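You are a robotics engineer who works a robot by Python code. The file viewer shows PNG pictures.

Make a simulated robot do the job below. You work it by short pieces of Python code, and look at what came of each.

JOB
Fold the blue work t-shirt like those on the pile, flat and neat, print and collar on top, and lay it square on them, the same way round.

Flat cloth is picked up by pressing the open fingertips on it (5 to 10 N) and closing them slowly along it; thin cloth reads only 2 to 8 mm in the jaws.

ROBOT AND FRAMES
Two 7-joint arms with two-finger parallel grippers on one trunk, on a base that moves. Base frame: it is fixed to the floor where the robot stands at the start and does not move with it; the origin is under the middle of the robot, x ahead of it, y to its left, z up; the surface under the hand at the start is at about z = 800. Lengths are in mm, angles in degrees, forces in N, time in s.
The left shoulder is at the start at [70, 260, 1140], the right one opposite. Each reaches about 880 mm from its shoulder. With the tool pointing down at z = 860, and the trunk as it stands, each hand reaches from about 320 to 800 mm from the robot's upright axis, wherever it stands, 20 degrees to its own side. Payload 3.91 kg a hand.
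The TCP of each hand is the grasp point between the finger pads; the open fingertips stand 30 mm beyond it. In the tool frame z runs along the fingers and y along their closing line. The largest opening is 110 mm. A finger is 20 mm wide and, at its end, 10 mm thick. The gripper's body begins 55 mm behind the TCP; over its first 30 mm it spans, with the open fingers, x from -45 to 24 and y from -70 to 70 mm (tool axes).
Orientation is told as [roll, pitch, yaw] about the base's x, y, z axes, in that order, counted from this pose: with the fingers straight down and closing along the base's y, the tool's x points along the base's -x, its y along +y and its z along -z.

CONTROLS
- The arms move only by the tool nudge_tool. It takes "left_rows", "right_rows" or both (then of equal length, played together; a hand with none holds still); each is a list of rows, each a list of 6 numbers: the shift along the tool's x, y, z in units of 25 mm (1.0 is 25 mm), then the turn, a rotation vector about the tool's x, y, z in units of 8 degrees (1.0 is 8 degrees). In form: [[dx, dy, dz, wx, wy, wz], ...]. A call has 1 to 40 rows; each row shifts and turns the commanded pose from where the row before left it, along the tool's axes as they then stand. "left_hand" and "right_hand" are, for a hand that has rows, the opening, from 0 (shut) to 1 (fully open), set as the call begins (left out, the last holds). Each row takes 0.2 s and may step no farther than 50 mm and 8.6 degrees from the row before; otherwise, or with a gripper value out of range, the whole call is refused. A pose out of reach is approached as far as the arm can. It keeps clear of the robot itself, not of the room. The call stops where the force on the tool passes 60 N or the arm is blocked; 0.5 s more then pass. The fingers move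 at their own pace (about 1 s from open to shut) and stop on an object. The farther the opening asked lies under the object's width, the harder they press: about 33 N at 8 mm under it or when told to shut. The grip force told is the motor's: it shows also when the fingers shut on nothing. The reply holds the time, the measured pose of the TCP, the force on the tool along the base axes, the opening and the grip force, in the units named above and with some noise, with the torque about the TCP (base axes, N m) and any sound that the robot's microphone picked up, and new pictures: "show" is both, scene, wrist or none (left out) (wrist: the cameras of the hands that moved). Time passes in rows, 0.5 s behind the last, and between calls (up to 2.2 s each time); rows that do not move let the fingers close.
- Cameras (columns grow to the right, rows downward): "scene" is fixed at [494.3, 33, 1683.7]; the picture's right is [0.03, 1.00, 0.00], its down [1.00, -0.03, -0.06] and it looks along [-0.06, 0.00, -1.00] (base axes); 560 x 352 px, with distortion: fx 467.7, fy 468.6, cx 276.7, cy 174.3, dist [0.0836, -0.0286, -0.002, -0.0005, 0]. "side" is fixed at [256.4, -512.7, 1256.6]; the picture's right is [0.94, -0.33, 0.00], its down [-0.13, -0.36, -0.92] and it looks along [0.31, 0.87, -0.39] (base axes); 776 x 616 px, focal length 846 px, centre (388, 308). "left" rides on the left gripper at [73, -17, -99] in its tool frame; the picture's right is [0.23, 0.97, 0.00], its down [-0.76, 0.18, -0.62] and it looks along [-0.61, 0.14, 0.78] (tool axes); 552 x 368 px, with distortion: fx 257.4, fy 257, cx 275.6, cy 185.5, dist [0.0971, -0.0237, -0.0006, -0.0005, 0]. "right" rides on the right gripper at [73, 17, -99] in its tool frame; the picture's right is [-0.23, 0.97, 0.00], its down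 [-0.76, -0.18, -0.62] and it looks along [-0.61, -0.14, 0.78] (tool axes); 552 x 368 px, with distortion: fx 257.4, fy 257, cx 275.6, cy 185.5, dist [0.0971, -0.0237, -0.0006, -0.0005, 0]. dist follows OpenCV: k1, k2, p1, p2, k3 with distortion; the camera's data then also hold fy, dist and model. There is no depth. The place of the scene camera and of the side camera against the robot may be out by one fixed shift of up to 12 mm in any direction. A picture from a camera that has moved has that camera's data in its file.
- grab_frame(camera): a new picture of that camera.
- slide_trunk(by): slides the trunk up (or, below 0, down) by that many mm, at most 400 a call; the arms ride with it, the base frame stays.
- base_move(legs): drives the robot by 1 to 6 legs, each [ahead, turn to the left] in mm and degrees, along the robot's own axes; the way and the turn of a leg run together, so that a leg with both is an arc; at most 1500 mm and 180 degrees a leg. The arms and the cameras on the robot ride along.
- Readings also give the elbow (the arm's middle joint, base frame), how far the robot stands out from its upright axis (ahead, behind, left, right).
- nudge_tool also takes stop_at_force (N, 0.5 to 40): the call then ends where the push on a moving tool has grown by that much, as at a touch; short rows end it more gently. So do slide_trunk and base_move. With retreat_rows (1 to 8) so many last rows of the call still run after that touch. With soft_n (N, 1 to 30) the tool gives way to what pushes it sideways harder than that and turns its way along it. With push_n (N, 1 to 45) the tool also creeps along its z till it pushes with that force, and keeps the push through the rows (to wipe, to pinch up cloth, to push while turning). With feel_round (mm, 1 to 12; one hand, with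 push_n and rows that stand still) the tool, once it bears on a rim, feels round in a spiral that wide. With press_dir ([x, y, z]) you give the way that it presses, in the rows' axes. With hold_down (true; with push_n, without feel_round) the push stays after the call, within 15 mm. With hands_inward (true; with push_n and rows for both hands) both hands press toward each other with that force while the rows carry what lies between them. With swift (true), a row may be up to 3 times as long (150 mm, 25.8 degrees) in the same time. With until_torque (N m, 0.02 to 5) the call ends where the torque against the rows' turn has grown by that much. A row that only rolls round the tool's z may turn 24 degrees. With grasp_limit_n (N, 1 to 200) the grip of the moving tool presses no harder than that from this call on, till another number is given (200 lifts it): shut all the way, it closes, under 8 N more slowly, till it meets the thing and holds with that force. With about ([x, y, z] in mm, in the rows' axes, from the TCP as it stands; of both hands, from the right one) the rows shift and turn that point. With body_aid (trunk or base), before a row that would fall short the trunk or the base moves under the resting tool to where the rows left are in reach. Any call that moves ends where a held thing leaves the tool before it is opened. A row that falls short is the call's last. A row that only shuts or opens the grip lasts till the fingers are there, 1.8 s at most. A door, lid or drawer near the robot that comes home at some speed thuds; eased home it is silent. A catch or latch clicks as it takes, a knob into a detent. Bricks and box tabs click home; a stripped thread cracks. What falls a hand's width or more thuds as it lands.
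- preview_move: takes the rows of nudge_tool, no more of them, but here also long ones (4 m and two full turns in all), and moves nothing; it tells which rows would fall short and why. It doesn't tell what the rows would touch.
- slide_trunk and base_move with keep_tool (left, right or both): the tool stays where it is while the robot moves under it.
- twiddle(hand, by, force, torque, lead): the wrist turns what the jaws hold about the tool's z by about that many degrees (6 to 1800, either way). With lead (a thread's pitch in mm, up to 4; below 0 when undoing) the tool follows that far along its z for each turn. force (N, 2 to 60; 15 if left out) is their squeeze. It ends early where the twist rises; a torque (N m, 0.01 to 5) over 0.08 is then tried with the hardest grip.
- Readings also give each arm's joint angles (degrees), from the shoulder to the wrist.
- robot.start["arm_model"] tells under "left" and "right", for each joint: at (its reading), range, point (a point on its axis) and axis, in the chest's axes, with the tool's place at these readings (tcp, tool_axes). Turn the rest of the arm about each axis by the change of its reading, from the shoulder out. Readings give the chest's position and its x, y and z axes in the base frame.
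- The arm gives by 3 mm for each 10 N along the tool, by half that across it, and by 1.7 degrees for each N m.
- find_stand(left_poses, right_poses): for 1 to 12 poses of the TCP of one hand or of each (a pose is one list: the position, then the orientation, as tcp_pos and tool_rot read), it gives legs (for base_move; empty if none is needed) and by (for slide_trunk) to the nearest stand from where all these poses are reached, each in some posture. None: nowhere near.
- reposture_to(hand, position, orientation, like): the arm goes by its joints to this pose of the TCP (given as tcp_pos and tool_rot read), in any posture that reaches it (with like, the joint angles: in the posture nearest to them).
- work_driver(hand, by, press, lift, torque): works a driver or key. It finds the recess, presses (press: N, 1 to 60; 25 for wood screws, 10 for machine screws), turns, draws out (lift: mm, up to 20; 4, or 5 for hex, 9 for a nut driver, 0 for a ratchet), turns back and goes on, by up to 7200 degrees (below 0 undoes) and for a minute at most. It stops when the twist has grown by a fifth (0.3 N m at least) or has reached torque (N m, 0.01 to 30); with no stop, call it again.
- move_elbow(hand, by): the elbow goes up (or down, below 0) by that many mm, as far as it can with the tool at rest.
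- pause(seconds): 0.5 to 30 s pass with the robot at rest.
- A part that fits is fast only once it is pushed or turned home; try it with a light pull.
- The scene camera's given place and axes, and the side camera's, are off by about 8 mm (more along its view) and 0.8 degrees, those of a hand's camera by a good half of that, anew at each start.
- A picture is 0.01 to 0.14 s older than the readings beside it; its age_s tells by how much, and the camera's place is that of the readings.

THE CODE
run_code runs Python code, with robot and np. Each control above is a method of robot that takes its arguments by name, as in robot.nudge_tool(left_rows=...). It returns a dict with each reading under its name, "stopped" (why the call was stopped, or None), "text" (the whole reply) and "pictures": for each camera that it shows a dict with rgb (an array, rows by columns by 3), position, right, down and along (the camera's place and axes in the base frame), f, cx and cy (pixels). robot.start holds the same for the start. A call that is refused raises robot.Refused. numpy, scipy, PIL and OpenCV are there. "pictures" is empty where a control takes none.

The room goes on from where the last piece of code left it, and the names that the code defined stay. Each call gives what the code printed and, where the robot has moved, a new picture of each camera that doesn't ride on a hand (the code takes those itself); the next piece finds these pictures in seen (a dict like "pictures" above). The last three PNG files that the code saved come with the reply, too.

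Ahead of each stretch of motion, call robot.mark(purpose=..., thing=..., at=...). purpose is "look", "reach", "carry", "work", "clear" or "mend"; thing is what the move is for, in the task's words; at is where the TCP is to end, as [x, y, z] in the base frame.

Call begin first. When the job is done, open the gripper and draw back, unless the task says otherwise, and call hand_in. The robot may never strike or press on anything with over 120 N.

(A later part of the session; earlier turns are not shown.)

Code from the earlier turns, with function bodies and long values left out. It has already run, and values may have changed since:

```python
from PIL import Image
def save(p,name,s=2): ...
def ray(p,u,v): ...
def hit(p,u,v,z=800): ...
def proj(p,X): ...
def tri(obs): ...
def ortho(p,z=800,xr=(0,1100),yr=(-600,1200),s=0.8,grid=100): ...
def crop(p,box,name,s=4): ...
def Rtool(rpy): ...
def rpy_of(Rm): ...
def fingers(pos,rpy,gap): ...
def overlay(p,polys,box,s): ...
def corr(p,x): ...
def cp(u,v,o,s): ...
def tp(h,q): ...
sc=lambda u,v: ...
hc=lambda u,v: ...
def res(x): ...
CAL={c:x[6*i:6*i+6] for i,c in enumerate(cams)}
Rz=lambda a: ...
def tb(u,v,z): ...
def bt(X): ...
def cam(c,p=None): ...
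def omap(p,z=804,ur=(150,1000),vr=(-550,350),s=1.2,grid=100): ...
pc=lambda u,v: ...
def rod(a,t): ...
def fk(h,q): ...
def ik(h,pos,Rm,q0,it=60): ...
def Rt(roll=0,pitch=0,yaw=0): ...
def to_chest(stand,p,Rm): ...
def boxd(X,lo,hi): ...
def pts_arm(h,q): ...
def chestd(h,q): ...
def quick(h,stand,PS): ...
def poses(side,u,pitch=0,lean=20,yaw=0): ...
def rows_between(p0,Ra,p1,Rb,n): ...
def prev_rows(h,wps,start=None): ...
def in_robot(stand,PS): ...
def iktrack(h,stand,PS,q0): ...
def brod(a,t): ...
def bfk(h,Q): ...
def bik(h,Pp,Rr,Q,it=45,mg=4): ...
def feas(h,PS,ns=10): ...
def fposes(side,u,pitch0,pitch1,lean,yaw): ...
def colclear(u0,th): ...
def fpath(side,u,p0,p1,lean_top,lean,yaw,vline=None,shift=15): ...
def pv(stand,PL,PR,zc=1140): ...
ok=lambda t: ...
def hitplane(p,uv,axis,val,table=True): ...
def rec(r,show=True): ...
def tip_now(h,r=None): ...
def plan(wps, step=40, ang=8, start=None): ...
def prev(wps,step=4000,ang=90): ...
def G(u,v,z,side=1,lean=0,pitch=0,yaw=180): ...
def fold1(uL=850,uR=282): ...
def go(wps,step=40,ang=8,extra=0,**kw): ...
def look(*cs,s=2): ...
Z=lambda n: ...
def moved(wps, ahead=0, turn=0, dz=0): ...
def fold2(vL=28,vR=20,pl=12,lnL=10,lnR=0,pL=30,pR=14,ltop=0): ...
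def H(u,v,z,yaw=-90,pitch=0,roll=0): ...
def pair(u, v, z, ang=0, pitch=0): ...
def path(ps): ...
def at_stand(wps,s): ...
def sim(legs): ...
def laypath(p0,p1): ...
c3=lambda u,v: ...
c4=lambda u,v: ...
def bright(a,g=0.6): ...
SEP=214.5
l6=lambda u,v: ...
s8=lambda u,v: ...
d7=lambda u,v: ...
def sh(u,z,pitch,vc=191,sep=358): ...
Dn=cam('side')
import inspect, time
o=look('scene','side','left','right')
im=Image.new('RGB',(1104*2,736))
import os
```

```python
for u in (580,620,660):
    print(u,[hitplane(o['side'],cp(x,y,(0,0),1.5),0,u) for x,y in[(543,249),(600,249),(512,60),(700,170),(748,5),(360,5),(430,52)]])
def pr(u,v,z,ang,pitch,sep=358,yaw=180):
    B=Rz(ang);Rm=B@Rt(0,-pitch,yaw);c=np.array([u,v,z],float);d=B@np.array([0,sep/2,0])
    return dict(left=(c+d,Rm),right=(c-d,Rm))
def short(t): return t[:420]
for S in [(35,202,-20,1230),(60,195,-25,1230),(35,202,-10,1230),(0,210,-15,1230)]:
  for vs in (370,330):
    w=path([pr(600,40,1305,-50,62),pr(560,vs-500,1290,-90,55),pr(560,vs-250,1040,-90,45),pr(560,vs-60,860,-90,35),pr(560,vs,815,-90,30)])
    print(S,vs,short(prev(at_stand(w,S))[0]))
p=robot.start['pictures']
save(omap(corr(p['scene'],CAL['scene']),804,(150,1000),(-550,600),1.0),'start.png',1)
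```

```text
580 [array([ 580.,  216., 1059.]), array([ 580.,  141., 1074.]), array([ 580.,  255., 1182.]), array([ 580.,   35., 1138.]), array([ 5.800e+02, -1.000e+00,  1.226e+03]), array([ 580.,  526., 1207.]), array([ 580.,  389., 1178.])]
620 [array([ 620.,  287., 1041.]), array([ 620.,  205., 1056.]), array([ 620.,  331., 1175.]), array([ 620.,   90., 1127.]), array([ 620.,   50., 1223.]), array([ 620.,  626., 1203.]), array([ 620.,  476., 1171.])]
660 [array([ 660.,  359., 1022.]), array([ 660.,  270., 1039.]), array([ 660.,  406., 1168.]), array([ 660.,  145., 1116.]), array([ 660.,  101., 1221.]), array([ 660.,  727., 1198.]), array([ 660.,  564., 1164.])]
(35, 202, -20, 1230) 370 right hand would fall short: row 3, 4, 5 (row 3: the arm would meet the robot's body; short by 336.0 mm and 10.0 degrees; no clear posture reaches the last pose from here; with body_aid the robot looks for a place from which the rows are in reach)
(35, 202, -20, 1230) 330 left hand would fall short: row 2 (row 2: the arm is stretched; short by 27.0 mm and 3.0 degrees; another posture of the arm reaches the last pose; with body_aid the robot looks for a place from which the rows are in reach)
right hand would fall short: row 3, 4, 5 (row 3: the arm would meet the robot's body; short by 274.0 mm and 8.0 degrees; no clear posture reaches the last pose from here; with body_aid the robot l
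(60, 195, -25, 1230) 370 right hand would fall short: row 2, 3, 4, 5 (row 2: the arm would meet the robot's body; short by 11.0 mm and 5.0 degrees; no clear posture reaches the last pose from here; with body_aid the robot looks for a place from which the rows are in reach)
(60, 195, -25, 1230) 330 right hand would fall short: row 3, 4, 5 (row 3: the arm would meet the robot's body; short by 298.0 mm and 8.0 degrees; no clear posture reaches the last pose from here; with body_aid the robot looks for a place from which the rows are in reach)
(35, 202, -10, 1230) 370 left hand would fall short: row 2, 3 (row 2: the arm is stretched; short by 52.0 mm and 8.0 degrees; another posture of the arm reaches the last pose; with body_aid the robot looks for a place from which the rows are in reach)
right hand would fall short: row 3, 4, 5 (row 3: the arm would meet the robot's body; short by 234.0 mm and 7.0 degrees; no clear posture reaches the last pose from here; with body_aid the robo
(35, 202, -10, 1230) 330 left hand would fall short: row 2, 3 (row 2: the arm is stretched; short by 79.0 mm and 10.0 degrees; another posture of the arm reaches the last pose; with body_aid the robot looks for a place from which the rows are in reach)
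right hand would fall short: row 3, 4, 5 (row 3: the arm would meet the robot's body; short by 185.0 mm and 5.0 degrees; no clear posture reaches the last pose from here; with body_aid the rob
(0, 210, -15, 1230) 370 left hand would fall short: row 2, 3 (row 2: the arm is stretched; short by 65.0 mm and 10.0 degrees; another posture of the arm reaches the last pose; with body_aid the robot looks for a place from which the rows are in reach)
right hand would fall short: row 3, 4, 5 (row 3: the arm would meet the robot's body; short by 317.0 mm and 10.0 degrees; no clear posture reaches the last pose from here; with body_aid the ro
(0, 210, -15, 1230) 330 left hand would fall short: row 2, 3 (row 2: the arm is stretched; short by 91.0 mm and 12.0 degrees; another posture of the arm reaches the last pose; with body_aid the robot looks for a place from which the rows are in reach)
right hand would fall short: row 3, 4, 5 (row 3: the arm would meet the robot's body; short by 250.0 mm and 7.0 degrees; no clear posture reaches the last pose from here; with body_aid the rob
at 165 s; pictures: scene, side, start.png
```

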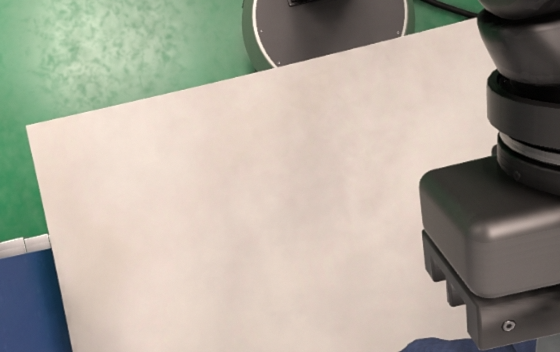

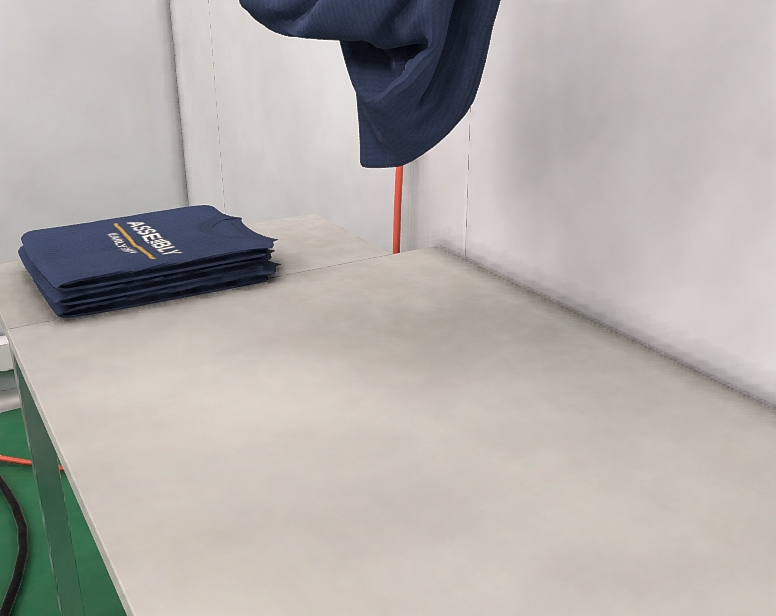

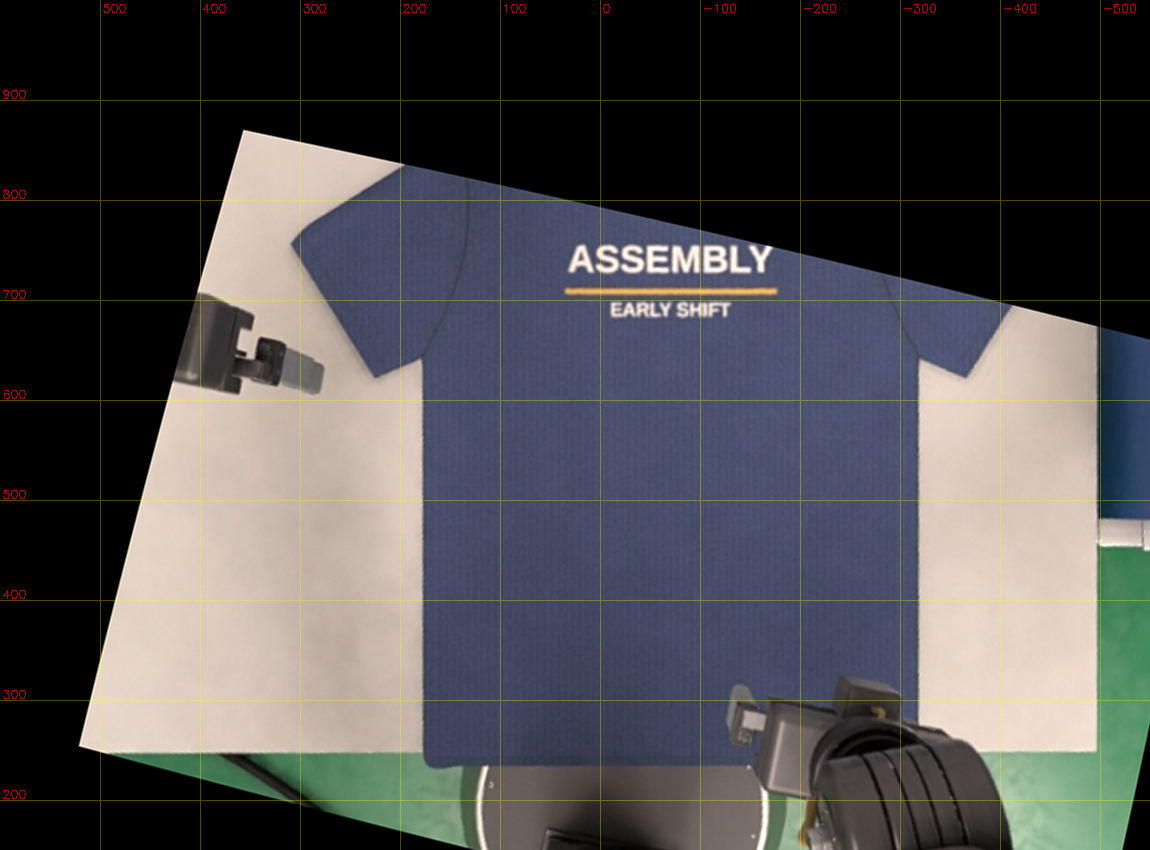

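```python
import re
def ok(w,S):
    t=prev(at_stand(w,S))[0]
    if t.startswith('every'): return 'OK'
    return ' '.join(f"{m[0][0]}{m[1]}({m[2][:18]},{m[3]})" for m in re.findall(r'(left|right) hand would fall short: row ([\d, ]+) \(row \d+: the arm ([^;]*); short by ([\d.]+)',t)) or t[:150]
t0=time.time()
vs=220
for u0 in(-60,0,60):
  for v0 in(220,300):
    for th in(-30,-45,-60):
        S=(u0,v0,th,1230)
        c=np.array([u0,v0]);d=np.array([np.cos(np.radians(th)),np.sin(np.radians(th))])
        w=path([pr(560,vs-440,1270,-90,50),pr(560,vs-220,1020,-90,30),pr(560,vs,815,-90,15)])
        print(S,ok(w,S))
print(time.time()-t0)
```

```text
(-60, 220, -30, 1230) l1, 2(is stretched,75.0) r1, 2, 3(would meet the rob,6.0)
(-60, 220, -45, 1230) r1, 2, 3(would meet the rob,63.0)
(-60, 220, -60, 1230) r1, 2, 3(would meet the rob,159.0)
(-60, 300, -30, 1230) left hand would fall short: row 1, 2, 3 (row 1: joint 3 at its end (1 is at the shoulder); short by 123.0 mm and 19.0 degrees; another posture of the 
(-60, 300, -45, 1230) l1, 2(is stretched,62.0) r1, 2, 3(would meet the rob,30.0)
(-60, 300, -60, 1230) r1, 2, 3(would meet the rob,120.0)
(0, 220, -30, 1230) l1, 2(is stretched,41.0) r2, 3(would meet the rob,158.0)
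(0, 220, -45, 1230) r1, 2, 3(would meet the rob,35.0)
(0, 220, -60, 1230) r1, 2, 3(would meet the rob,112.0)
(0, 300, -30, 1230) l1, 2(is stretched,89.0)
(0, 300, -45, 1230) l1, 2(is stretched,27.0) r1, 2, 3(would meet the rob,8.0)
(0, 300, -60, 1230) r1, 2, 3(would meet the rob,83.0)
(60, 220, -30, 1230) l1(is stretched,9.0) r3(would meet the rob,289.0)
(60, 220, -45, 1230) r1, 2, 3(would meet the rob,12.0)
(60, 220, -60, 1230) r1, 2, 3(would meet the rob,76.0)
(60, 300, -30, 1230) left hand would fall short: row 1, 2 (row 1: joint 3, 4 at its end (1 is at the shoulder); short by 57.0 mm and 10.0 degrees; another posture of the a
(60, 300, -45, 1230) r2, 3(would meet the rob,67.0)
(60, 300, -60, 1230) r1, 2, 3(would meet the rob,41.0)
9.876123905181885
at 165 s; pictures: scene, side
```

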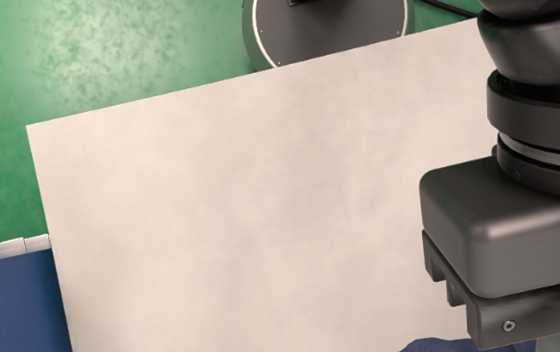

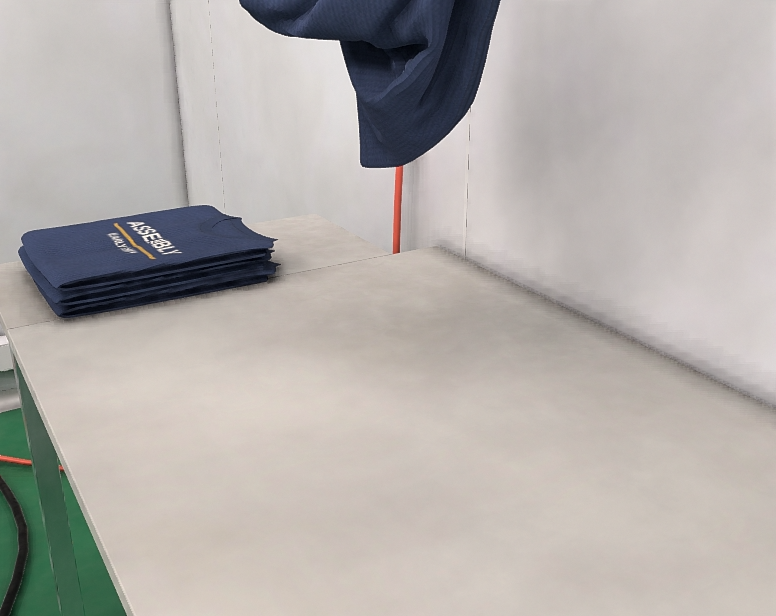

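```python
def ok(w,S):
    t=prev(at_stand(w,S))[0]
    if t.startswith('every'): return 'OK'
    return ' '.join(f"{m[0][0]}{m[1]}({m[2][:24]},{m[3]})" for m in re.findall(r'(left|right) hand would fall short: row ([\d, ]+) \(row \d+: ([^;]*); short by ([\d.]+)',t)) or t[:150]
def Q(u,v,z,yaw=180,pitch=0,roll=0): return (np.array([u,v,z],float),Rt(roll,-pitch,yaw))
def sidefold(s,vc,yn=320,pf=35,yawn=180,rl=(0,0),pn=0):
    # s=+1 left side: near hand left, far hand right
    n,f=('left','right') if s>0 else ('right','left')
    return {n:[Q(480,vc+s*320,1050,yawn,pn),Q(380,vc+s*yn,804,yawn,pn,s*rl[0]),Q(380,vc+s*135,970,yawn,pn,s*(rl[0]+rl[1])/2),Q(380,vc+s*(270-yn),820,yawn,pn,s*rl[1])],
            f:[Q(720,vc,1050,180,pf),Q(835,vc+s*215,804,180,pf),Q(835,vc+s*135,885,180,pf),Q(835,vc+s*55,820,180,pf)]}
for u0 in(0,50,100):
  for dv in(0,60,120):
    for th in(10,25,40):
        print((u0,dv,th),ok(sidefold(1,0),(u0,dv,th,1200)))
```

```text
(0, 0, 10) l4(the arm would meet the o,170.0) r2, 3, 4(joint 2, 3 at its end (1,153.0)
(0, 0, 25) l4(joint 2, 5 at its end (1,80.0) r2, 3(joint 3 at its end (1 is,61.0)
(0, 0, 40) l4(joint 2, 5 at its end (1,214.0)
(0, 60, 10) l4(the arm would meet the o,217.0) r2, 3, 4(joint 3 at its end (1 is,105.0)
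(0, 60, 25) l4(joint 2, 5 at its end (1,156.0) r2(the arm is stretched,19.0)
(0, 60, 40) l1, 3, 4(the arm would meet the r,12.0)
(0, 120, 10) l4(joint 2, 5 at its end (1,107.0) r2, 3(joint 3 at its end (1 is,63.0)
(0, 120, 25) l4(joint 2, 5 at its end (1,228.0)
(0, 120, 40) l1, 2, 3, 4(the arm would meet the r,39.0)
(50, 0, 10) r2, 3(joint 2 at its end (1 is,109.0)
(50, 0, 25) l4(joint 2, 5 at its end (1,73.0) r2(the arm is stretched,19.0)
(50, 0, 40) l4(joint 2, 5 at its end (1,182.0)
(50, 60, 10) l4(joint 2, 5 at its end (1,37.0) r2, 3(joint 2 at its end (1 is,56.0)
(50, 60, 25) l4(joint 2, 5 at its end (1,150.0)
(50, 60, 40) l3, 4(joint 2, 5 at its end (1,22.0)
(50, 120, 10) l4(joint 2, 5 at its end (1,113.0) r2(joint 2, 3 at its end (1,10.0)
(50, 120, 25) l4(joint 2 at its end (1 is,221.0)
(50, 120, 40) l3, 4(joint 2, 5 at its end (1,108.0)
(100, 0, 10) l3(joint 3, 4 at its end (1,125.0) r2, 3(joint 2 at its end (1 is,32.0)
(100, 0, 25) l4(joint 2, 5 at its end (1,80.0)
(100, 0, 40) l4(joint 2, 5 at its end (1,168.0)
(100, 60, 10) l4(joint 2, 5 at its end (1,60.0)
(100, 60, 25) l4(joint 2, 5 at its end (1,156.0)
(100, 60, 40) l4(joint 2 at its end (1 is,239.0)
(100, 120, 10) l4(joint 2, 5 at its end (1,134.0)
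(100, 120, 25) l4(the arm would meet the r,232.0)
(100, 120, 40) l3, 4(joint 2, 5 at its end (1,92.0) r1(joint 3, 4 at its end (1,124.0)
at 165 s; pictures: scene, side
```

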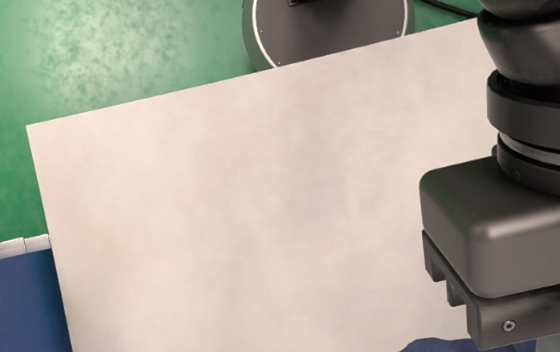

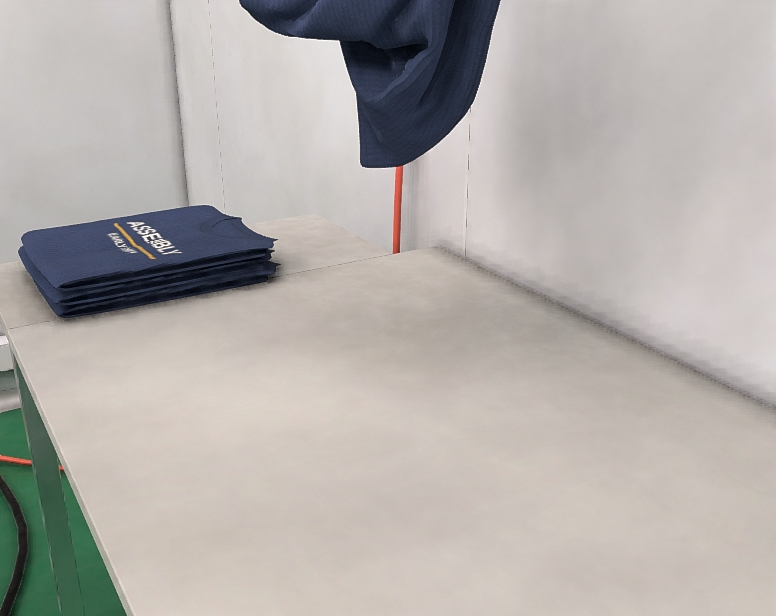

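```python
for S in [(100,0,25,1200),(100,0,25,1100),(100,0,25,1300),(70,0,25,1200),(120,-60,30,1200),(140,-120,40,1200),(140,-170,45,1200)]:
    for rl,pn,yawn in [((0,0),0,180),((0,-25),0,180),((0,0),-20,180),((0,-25),-20,180),((0,-25),0,-90),((0,0),0,-90)]:
        print(S,rl,pn,yawn,ok(sidefold(1,0,yn=305,rl=rl,pn=pn,yawn=yawn),S))
print(Q(0,0,0,180,0,-25)[1][:,2])
```

```text
(100, 0, 25, 1200) (0, 0) 0 180 l4(joint 2, 5 at its end (1,64.0)
(100, 0, 25, 1200) (0, -25) 0 180 OK
(100, 0, 25, 1200) (0, 0) -20 180 l4(joint 2, 5 at its end (1,59.0)
(100, 0, 25, 1200) (0, -25) -20 180 OK
(100, 0, 25, 1200) (0, -25) 0 -90 OK
(100, 0, 25, 1200) (0, 0) 0 -90 l4(joint 2, 5 at its end (1,64.0)
(100, 0, 25, 1100) (0, 0) 0 180 l4(the arm would meet the r,78.0)
(100, 0, 25, 1100) (0, -25) 0 180 OK
(100, 0, 25, 1100) (0, 0) -20 180 l4(joint 2 at its end (1 is,52.0)
(100, 0, 25, 1100) (0, -25) -20 180 OK
(100, 0, 25, 1100) (0, -25) 0 -90 OK
(100, 0, 25, 1100) (0, 0) 0 -90 l4(the arm would meet the r,66.0)
(100, 0, 25, 1300) (0, 0) 0 180 l4(joint 2, 5 at its end (1,46.0) r2(the arm is stretched,19.0)
(100, 0, 25, 1300) (0, -25) 0 180 r2(the arm is stretched,19.0)
(100, 0, 25, 1300) (0, 0) -20 180 l4(joint 2, 5 at its end (1,65.0) r2(the arm is stretched,19.0)
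(100, 0, 25, 1300) (0, -25) -20 180 r2(the arm is stretched,19.0)
(100, 0, 25, 1300) (0, -25) 0 -90 r2(the arm is stretched,18.0)
(100, 0, 25, 1300) (0, 0) 0 -90 l4(joint 2, 5 at its end (1,48.0) r2(the arm is stretched,18.0)
(70, 0, 25, 1200) (0, 0) 0 180 l4(joint 2, 5 at its end (1,58.0)
(70, 0, 25, 1200) (0, -25) 0 180 OK
(70, 0, 25, 1200) (0, 0) -20 180 l4(joint 2, 5 at its end (1,72.0)
(70, 0, 25, 1200) (0, -25) -20 180 OK
(70, 0, 25, 1200) (0, -25) 0 -90 OK
(70, 0, 25, 1200) (0, 0) 0 -90 l4(joint 2, 5 at its end (1,57.0)
(120, -60, 30, 1200) (0, 0) 0 180 l4(joint 2, 5 at its end (1,19.0)
(120, -60, 30, 1200) (0, -25) 0 180 OK
(120, -60, 30, 1200) (0, 0) -20 180 l4(joint 2, 5 at its end (1,19.0)
(120, -60, 30, 1200) (0, -25) -20 180 OK
(120, -60, 30, 1200) (0, -25) 0 -90 OK
(120, -60, 30, 1200) (0, 0) 0 -90 l4(joint 2, 5 at its end (1,19.0)
(140, -120, 40, 1200) (0, 0) 0 180 OK
(140, -120, 40, 1200) (0, -25) 0 180 OK
(140, -120, 40, 1200) (0, 0) -20 180 l4(joint 2, 5 at its end (1,20.0)
(140, -120, 40, 1200) (0, -25) -20 180 OK
(140, -120, 40, 1200) (0, -25) 0 -90 OK
(140, -120, 40, 1200) (0, 0) 0 -90 OK
(140, -170, 45, 1200) (0, 0) 0 180 OK
(140, -170, 45, 1200) (0, -25) 0 180 OK
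(140, -170, 45, 1200) (0, 0) -20 180 l2(joint 3, 5 at its end (1,17.0)
(140, -170, 45, 1200) (0, -25) -20 180 l2(joint 3, 5 at its end (1,17.0)
(140, -170, 45, 1200) (0, -25) 0 -90 OK
(140, -170, 45, 1200) (0, 0) 0 -90 OK
[ 0.         -0.42261826 -0.90630779]
at 165 s; pictures: scene, side
```

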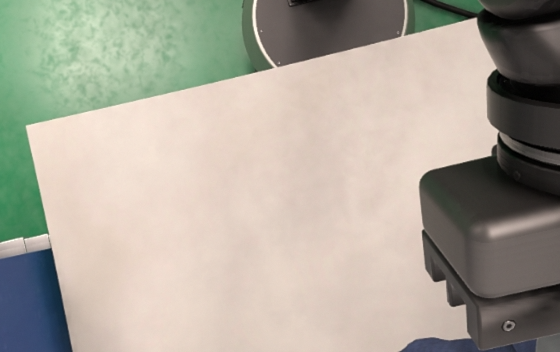

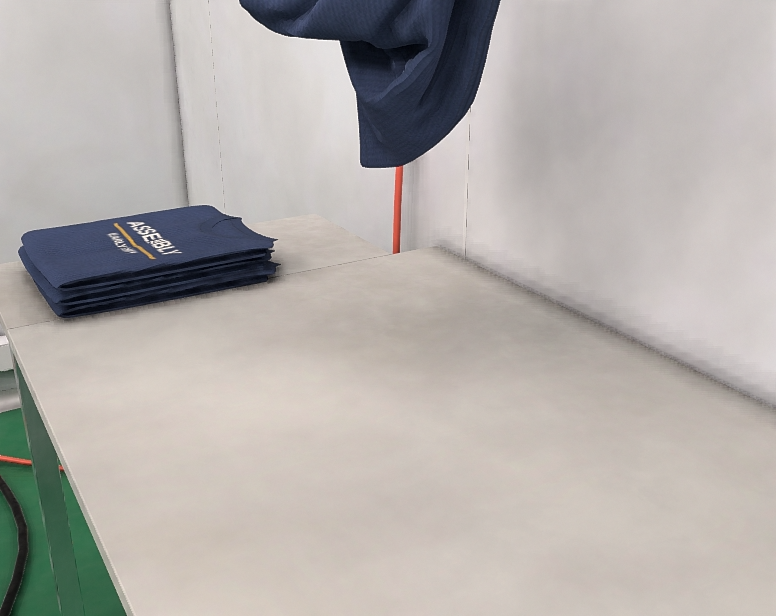

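```python
for S in [(-24,212,0,1205),(-70,212,0,1205),(-100,212,0,1205),(-100,212,0,1300),(-70,212,0,1300)]:
    for pe in (15,30,45):
        w=path([sh(735,1270,62,208),sh(700,1190,60,208),sh(520,1000,50,208),sh(380,865,(pe+50)/2,208),sh(305,818,pe,208)])
        print(S,pe,ok(w,S))
```

```text
(-24, 212, 0, 1205) 15 l4, 5(joint 3, 4 at its end (1,44.0) r4, 5(joint 3, 4 at its end (1,66.0)
(-24, 212, 0, 1205) 30 l4, 5(joint 3, 4 at its end (1,90.0) r4, 5(joint 3, 4 at its end (1,103.0)
(-24, 212, 0, 1205) 45 l4, 5(joint 3, 4, 5 at its end,114.0) r4, 5(joint 3, 4 at its end (1,121.0)
(-70, 212, 0, 1205) 15 OK
(-70, 212, 0, 1205) 30 l5(joint 3, 4, 5 at its end,10.0) r5(joint 3, 4, 5 at its end,22.0)
(-70, 212, 0, 1205) 45 l4, 5(joint 3, 5 at its end (1,54.0) r4, 5(joint 3, 5 at its end (1,57.0)
(-100, 212, 0, 1205) 15 OK
(-100, 212, 0, 1205) 30 OK
(-100, 212, 0, 1205) 45 l4, 5(joint 3, 5 at its end (1,14.0) r4, 5(joint 3, 5 at its end (1,18.0)
(-100, 212, 0, 1300) 15 OK
(-100, 212, 0, 1300) 30 OK
(-100, 212, 0, 1300) 45 l5(joint 3, 5 at its end (1,90.0) r4, 5(joint 3, 5 at its end (1,8.0)
(-70, 212, 0, 1300) 15 OK
(-70, 212, 0, 1300) 30 OK
(-70, 212, 0, 1300) 45 l4, 5(joint 3, 5 at its end (1,62.0) r4, 5(joint 3, 5 at its end (1,62.0)
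at 165 s; pictures: scene, side
```

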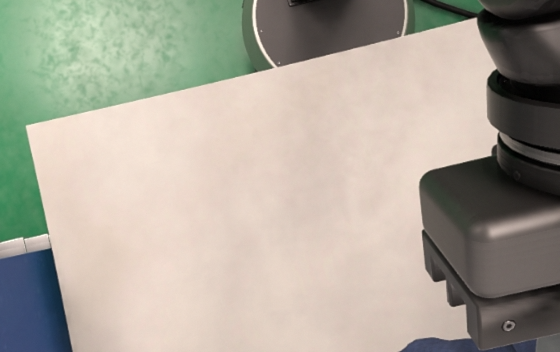

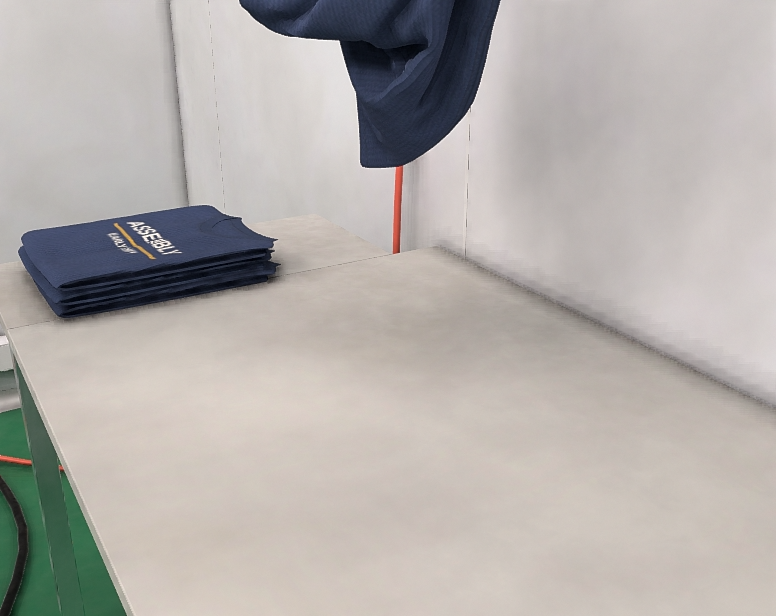

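```python
robot.mark(purpose='mend',thing='blue work t-shirt (lay it face down on the table)',at=[float(x) for x in tb(325,208,850)])
r=rec(robot.base_move(legs=[[-70,0]]))
r=rec(robot.slide_trunk(by=-125))
w=path([sh(745,1300,62,212),sh(775,1255,62,208),sh(750,1205,60,208),sh(540,1010,50,208),sh(385,870,38,208),sh(330,826,30,208)])
r=go(w,step=[40,25,25,32,32,22])
o=look('side','left','right');o['scene']=cam('scene')
save(omap(o['scene'],806,(150,950),(-250,620),1.3),'map.png',1)
```

```text
t 168.7 stopped stopped in leg 1: the robot was blocked (the scanner: something stands in the base's way); the commanded pose is now the measured one
  left tip [ 565.   403.1 1464.1] z [ 0.88 -0.   -0.47] y [-0. -1.  0.] F [ 0.8 -1.1 -0.4] gap 4.4 32.7 q [138, 28, -110, 111, -68, -21, -9]
  right tip [ 566.7   47.6 1464.6] z [ 0.88 -0.   -0.47] y [ 0.   -1.    0.01] F [0.5 1.5 0. ] gap 3.0 33.2 q [141, 22, -114, 110, -67, -19, -4]
  base [-84. 208.] 0.4 chest z 1385.4
t 170.9 stopped None
  left tip [ 566.   404.3 1339.4] z [ 0.88 -0.   -0.47] y [-0. -1.  0.] F [-0.7 -0.9 -0.3] gap 4.4 33.1 q [138, 28, -110, 111, -68, -21, -9]
  right tip [ 566.2   47.4 1339.5] z [ 0.88 -0.   -0.47] y [ 0.   -1.    0.01] F [-1.   0.5 -0.5] gap 3.0 32.9 q [141, 22, -114, 110, -67, -19, -4]
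  base [-84. 208.] 0.4 chest z 1259.6
t 177.6 stopped None
  left tip [329.4 386.9 826.3] z [ 0.5  -0.   -0.86] y [-0. -1. -0.] F [ 0.6 -1.8  3.3] gap 4.3 32.6 q [87, 5, -139, 131, -73, -58, 41]
  right tip [330.6  29.7 826.2] z [ 0.5   0.   -0.87] y [ 0. -1.  0.] F [0.8 1.  0. ] gap 3.0 32.8 q [87, 5, -140, 131, -73, -58, 42]
  base [-84. 208.] 0.4 chest z 1259.7
at 178 s; pictures: scene, side, left.png, right.png, map.png
```

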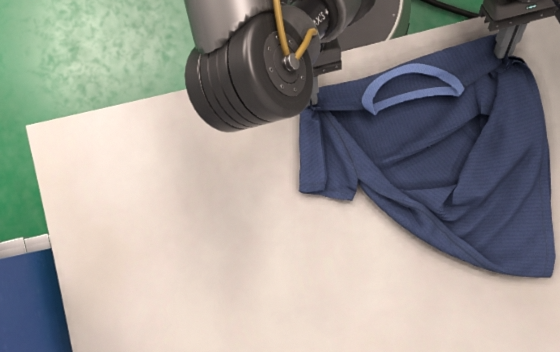

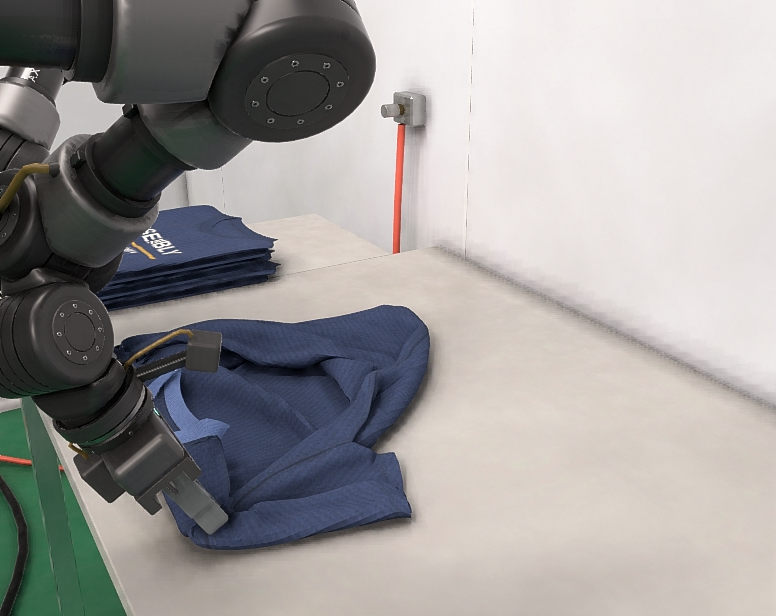

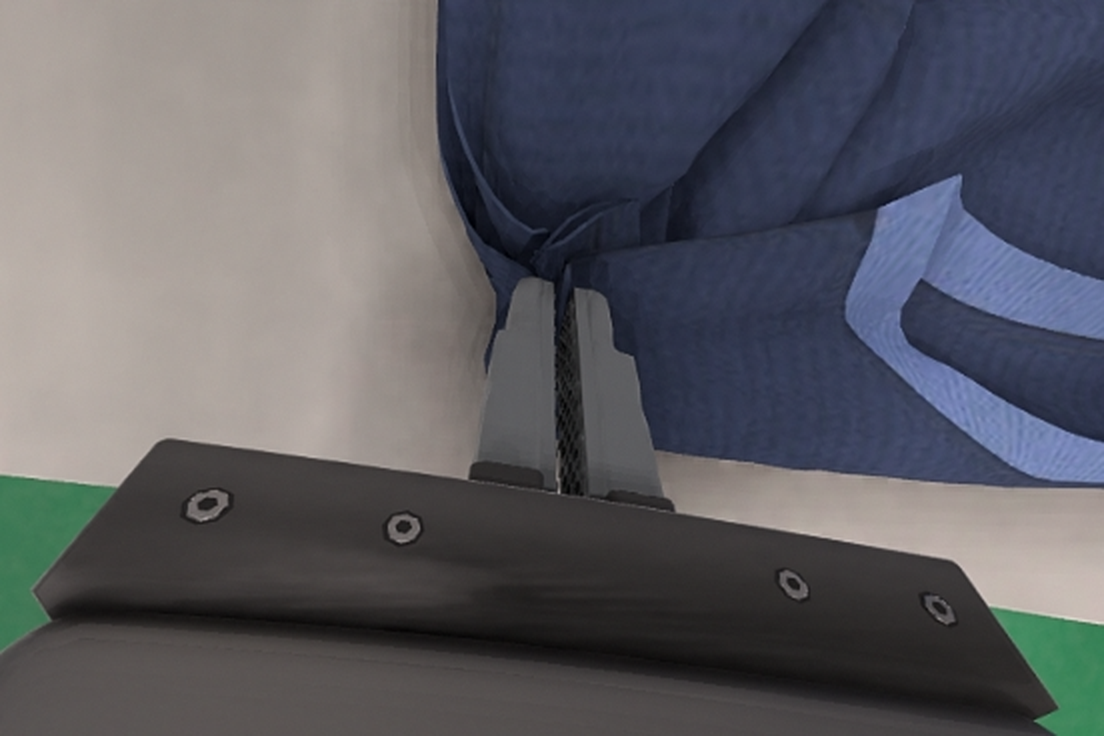

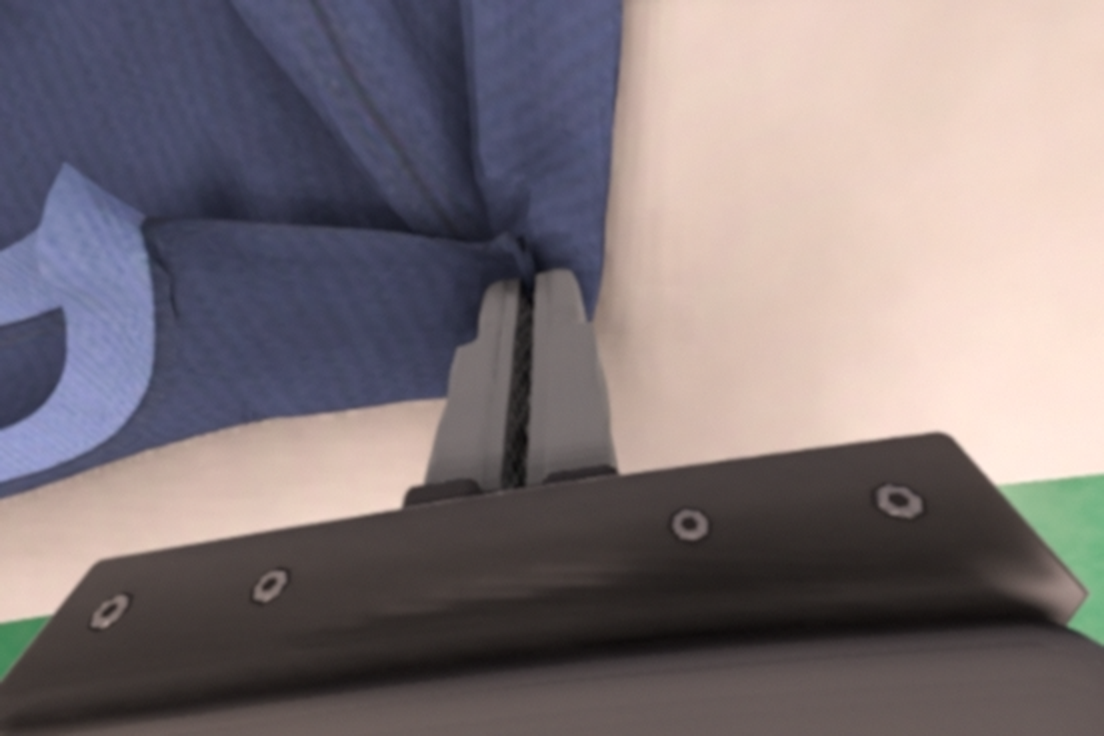

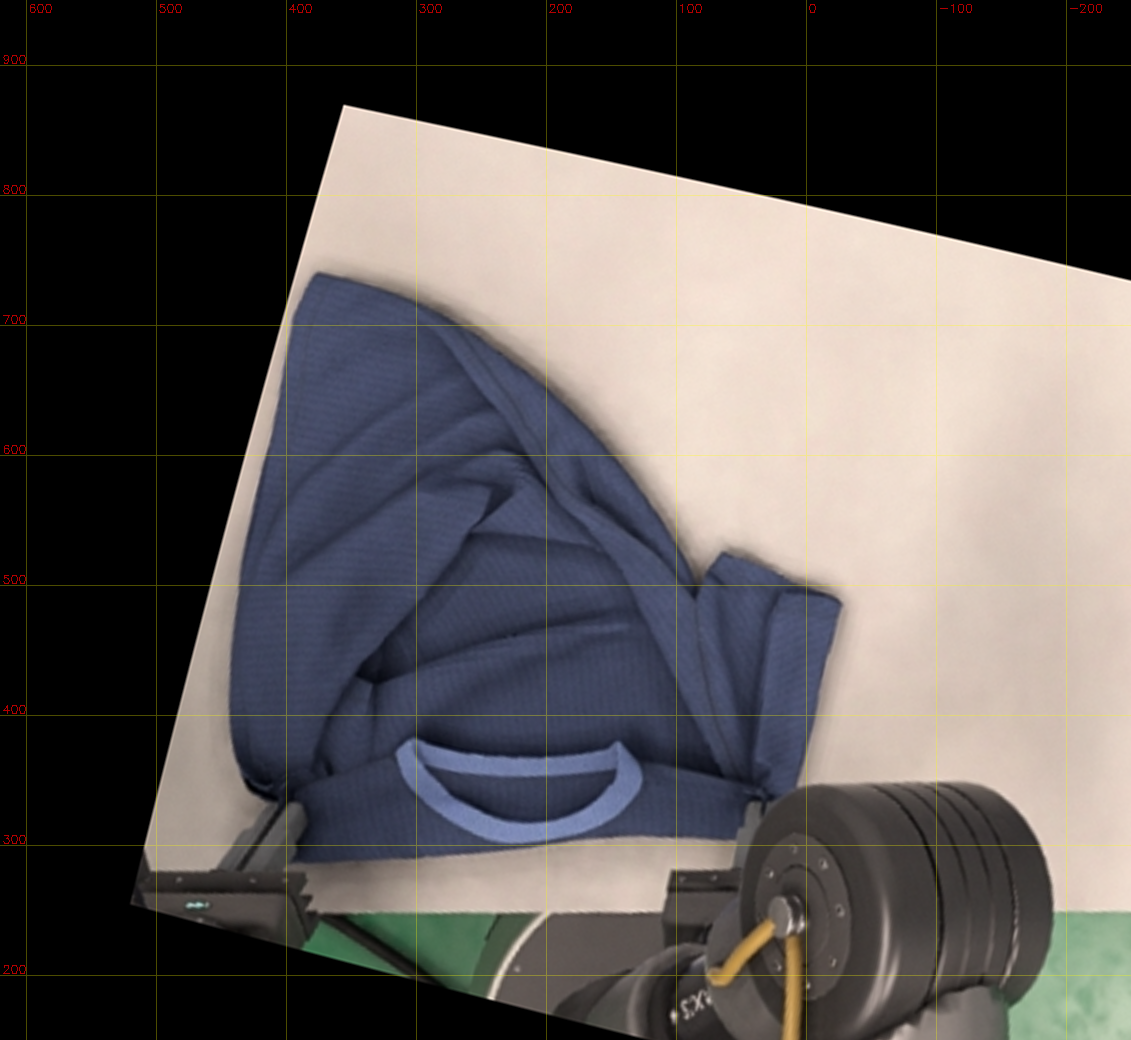

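```python
print(SEP, sorted(os.listdir('.'))[:80])
w=path([sh(365,900,35,208),sh(390,1080,35,200),sh(345,1230,25,190),sh(325,1285,20,185),sh(345,1240,20,180),sh(560,1010,20,175),sh(700,865,22,170),sh(750,813,22,170)])
print(prev(w))
for S in[(-84,208,0,1260)]:print(ok(w,S))
```

```text
214.5 ['.link', '.mark', '.new', '.shown', 'a.png', 'b.png', 'c.png', 'lc.png', 'left.png', 'lr.png', 'map.png', 'mid.png', 'now.json', 'oc.png', 'ol.png', 'or.png', 'os.png', 'pics', 'pile.png', 'printed.txt', 'right.png', 'scene.png', 'side.png', 'start.png']
('left hand would fall short: row 8 (row 8: joint 3 at its end (1 is at the shoulder); short by 68.0 mm and 0.0 degrees; no clear posture reaches the last pose from here; it does with the base 100.0 mm ahead and 0.0 to the left and the trunk moved by -150.0; with body_aid the robot looks for a place from which the rows are in reach)\nright hand would fall short: row 2, 3, 8 (row 2: joint 3, 4 at its end (1 is at the shoulder); short by 77.0 mm and 0.0 degrees; the last pose is in reach with the trunk moved by -150.0 mm; with body_aid the robot looks for a place from which the rows are in reach)', [1, 2, 3, 4, 5, 6, 7, 8])
l8(joint 3 at its end (1 is,66.0) r8(joint 3 at its end (1 is,49.0)
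at 178 s; pictures: scene, side
```

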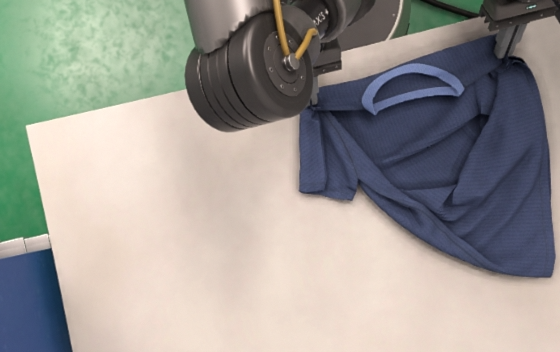

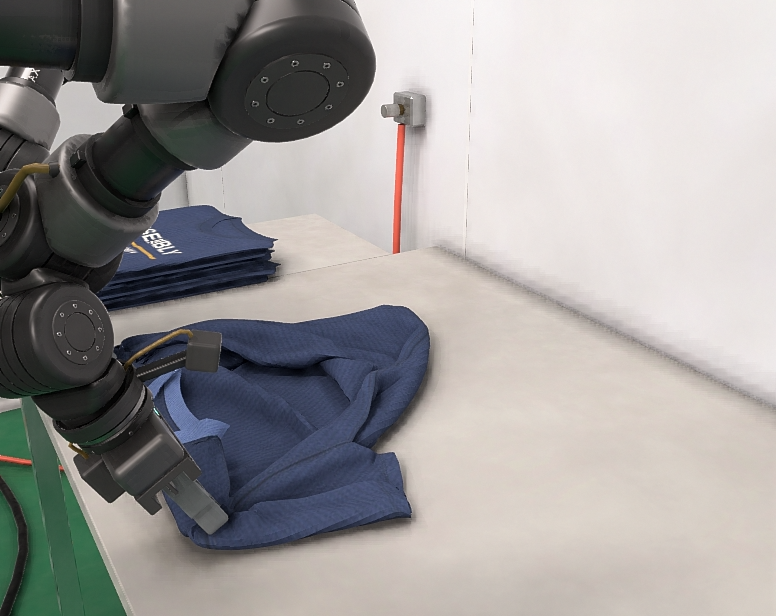

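```python
for pe,ue in((35,735),(42,740),(48,745)):
    w=path([sh(385,910,30,208),sh(420,1090,25,205),sh(370,1240,20,200),sh(325,1288,15,195),sh(342,1240,15,195),sh(555,1010,25,195),sh(690,865,pe-5,195),sh(ue,814,pe,195)])
    print(pe,ue,prev(w,40,8))
```

```text
35 735 ('every row is in reach', [3, 8, 12, 14, 16, 24, 29, 31])
42 740 ('every row is in reach', [3, 8, 12, 14, 16, 24, 29, 31])
48 745 ('every row is in reach', [3, 8, 12, 14, 16, 24, 29, 31])
at 178 s; pictures: scene, side
```

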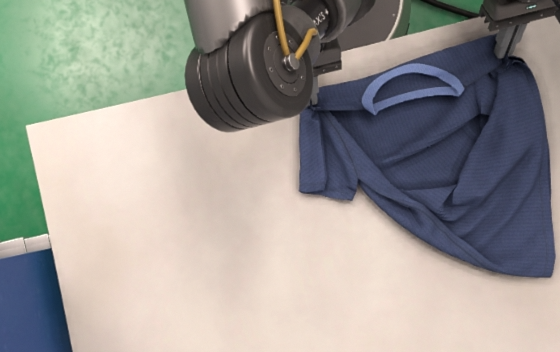

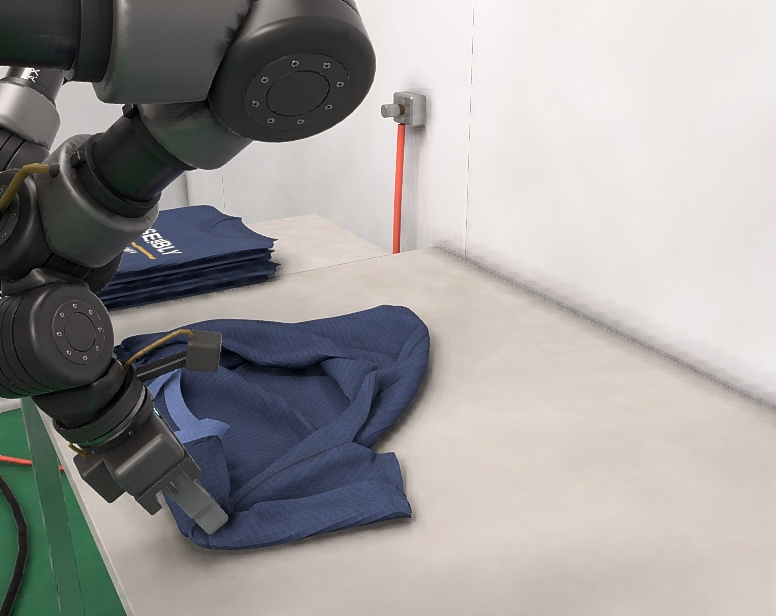

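```python
w=path([sh(385,910,30,208),sh(415,1100,25,205),sh(360,1260,18,200),sh(312,1318,12,195),sh(312,1278,12,195),sh(545,1030,24,195),sh(705,865,36,195),sh(755,815,40,195)])
print(prev(w,[38,38,35,22,16,35,35,22],8))
robot.mark(purpose='mend',thing='blue work t-shirt (turn it face up on the table)',at=[float(x) for x in tb(735,195,838)])
r=go(w,step=[38,38,35,22,16,35,35,22])
o=look('side','left','right');o['scene']=cam('scene')
save(omap(o['scene'],806,(150,950),(-250,620),1.3),'map.png',1)
```

```text
Traceback (most recent call last):
  File "code82", line 2, in <module>
    print(prev(w,[38,38,35,22,16,35,35,22],8))
          ~~~~^^^^^^^^^^^^^^^^^^^^^^^^^^^^^^^
  File "code20", line 23, in prev
    rows,ends=plan(wps,step,ang);return robot.preview_move(**rows)['text'],ends
                                        ~~~~~~~~~~~~~~~~~~^^^^^^^^
Refused: the rows must be a list of 1 to 40 entries
at 178 s; pictures: none, as the robot has not moved
```

```python
w1=path([sh(385,910,30,208),sh(415,1100,25,205),sh(360,1260,18,200),sh(312,1312,12,195)])
w2=path([sh(312,1278,12,195),sh(545,1030,24,195),sh(705,865,36,195),sh(755,815,40,195)])
t=prev(w,44,8);print(t)
if t[0].startswith('every'):
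    robot.mark(purpose='mend',thing='blue work t-shirt (turn it face up on the table)',at=[float(x) for x in tb(735,195,838)])
    r=go(w1,step=[38,38,32,20])
    if r and not r['stopped']:
        hang=look('side')['side']
        r=go(w2,step=[16,33,33,20])
o=look('left','right');o['scene']=cam('scene');o['side']=cam('side')
save(omap(o['scene'],806,(150,950),(-250,620),1.3),'map.png',1)
```

```text
('left hand would fall short: row 31 (row 31: joint 3 at its end (1 is at the shoulder); short by 11.0 mm and 1.0 degrees; the last pose is in reach with the trunk moved by -50.0 mm; with body_aid the robot looks for a place from which the rows are in reach)', [3, 8, 12, 14, 15, 23, 29, 31])
at 178 s; pictures: scene, side, left.png, right.png, map.png
```

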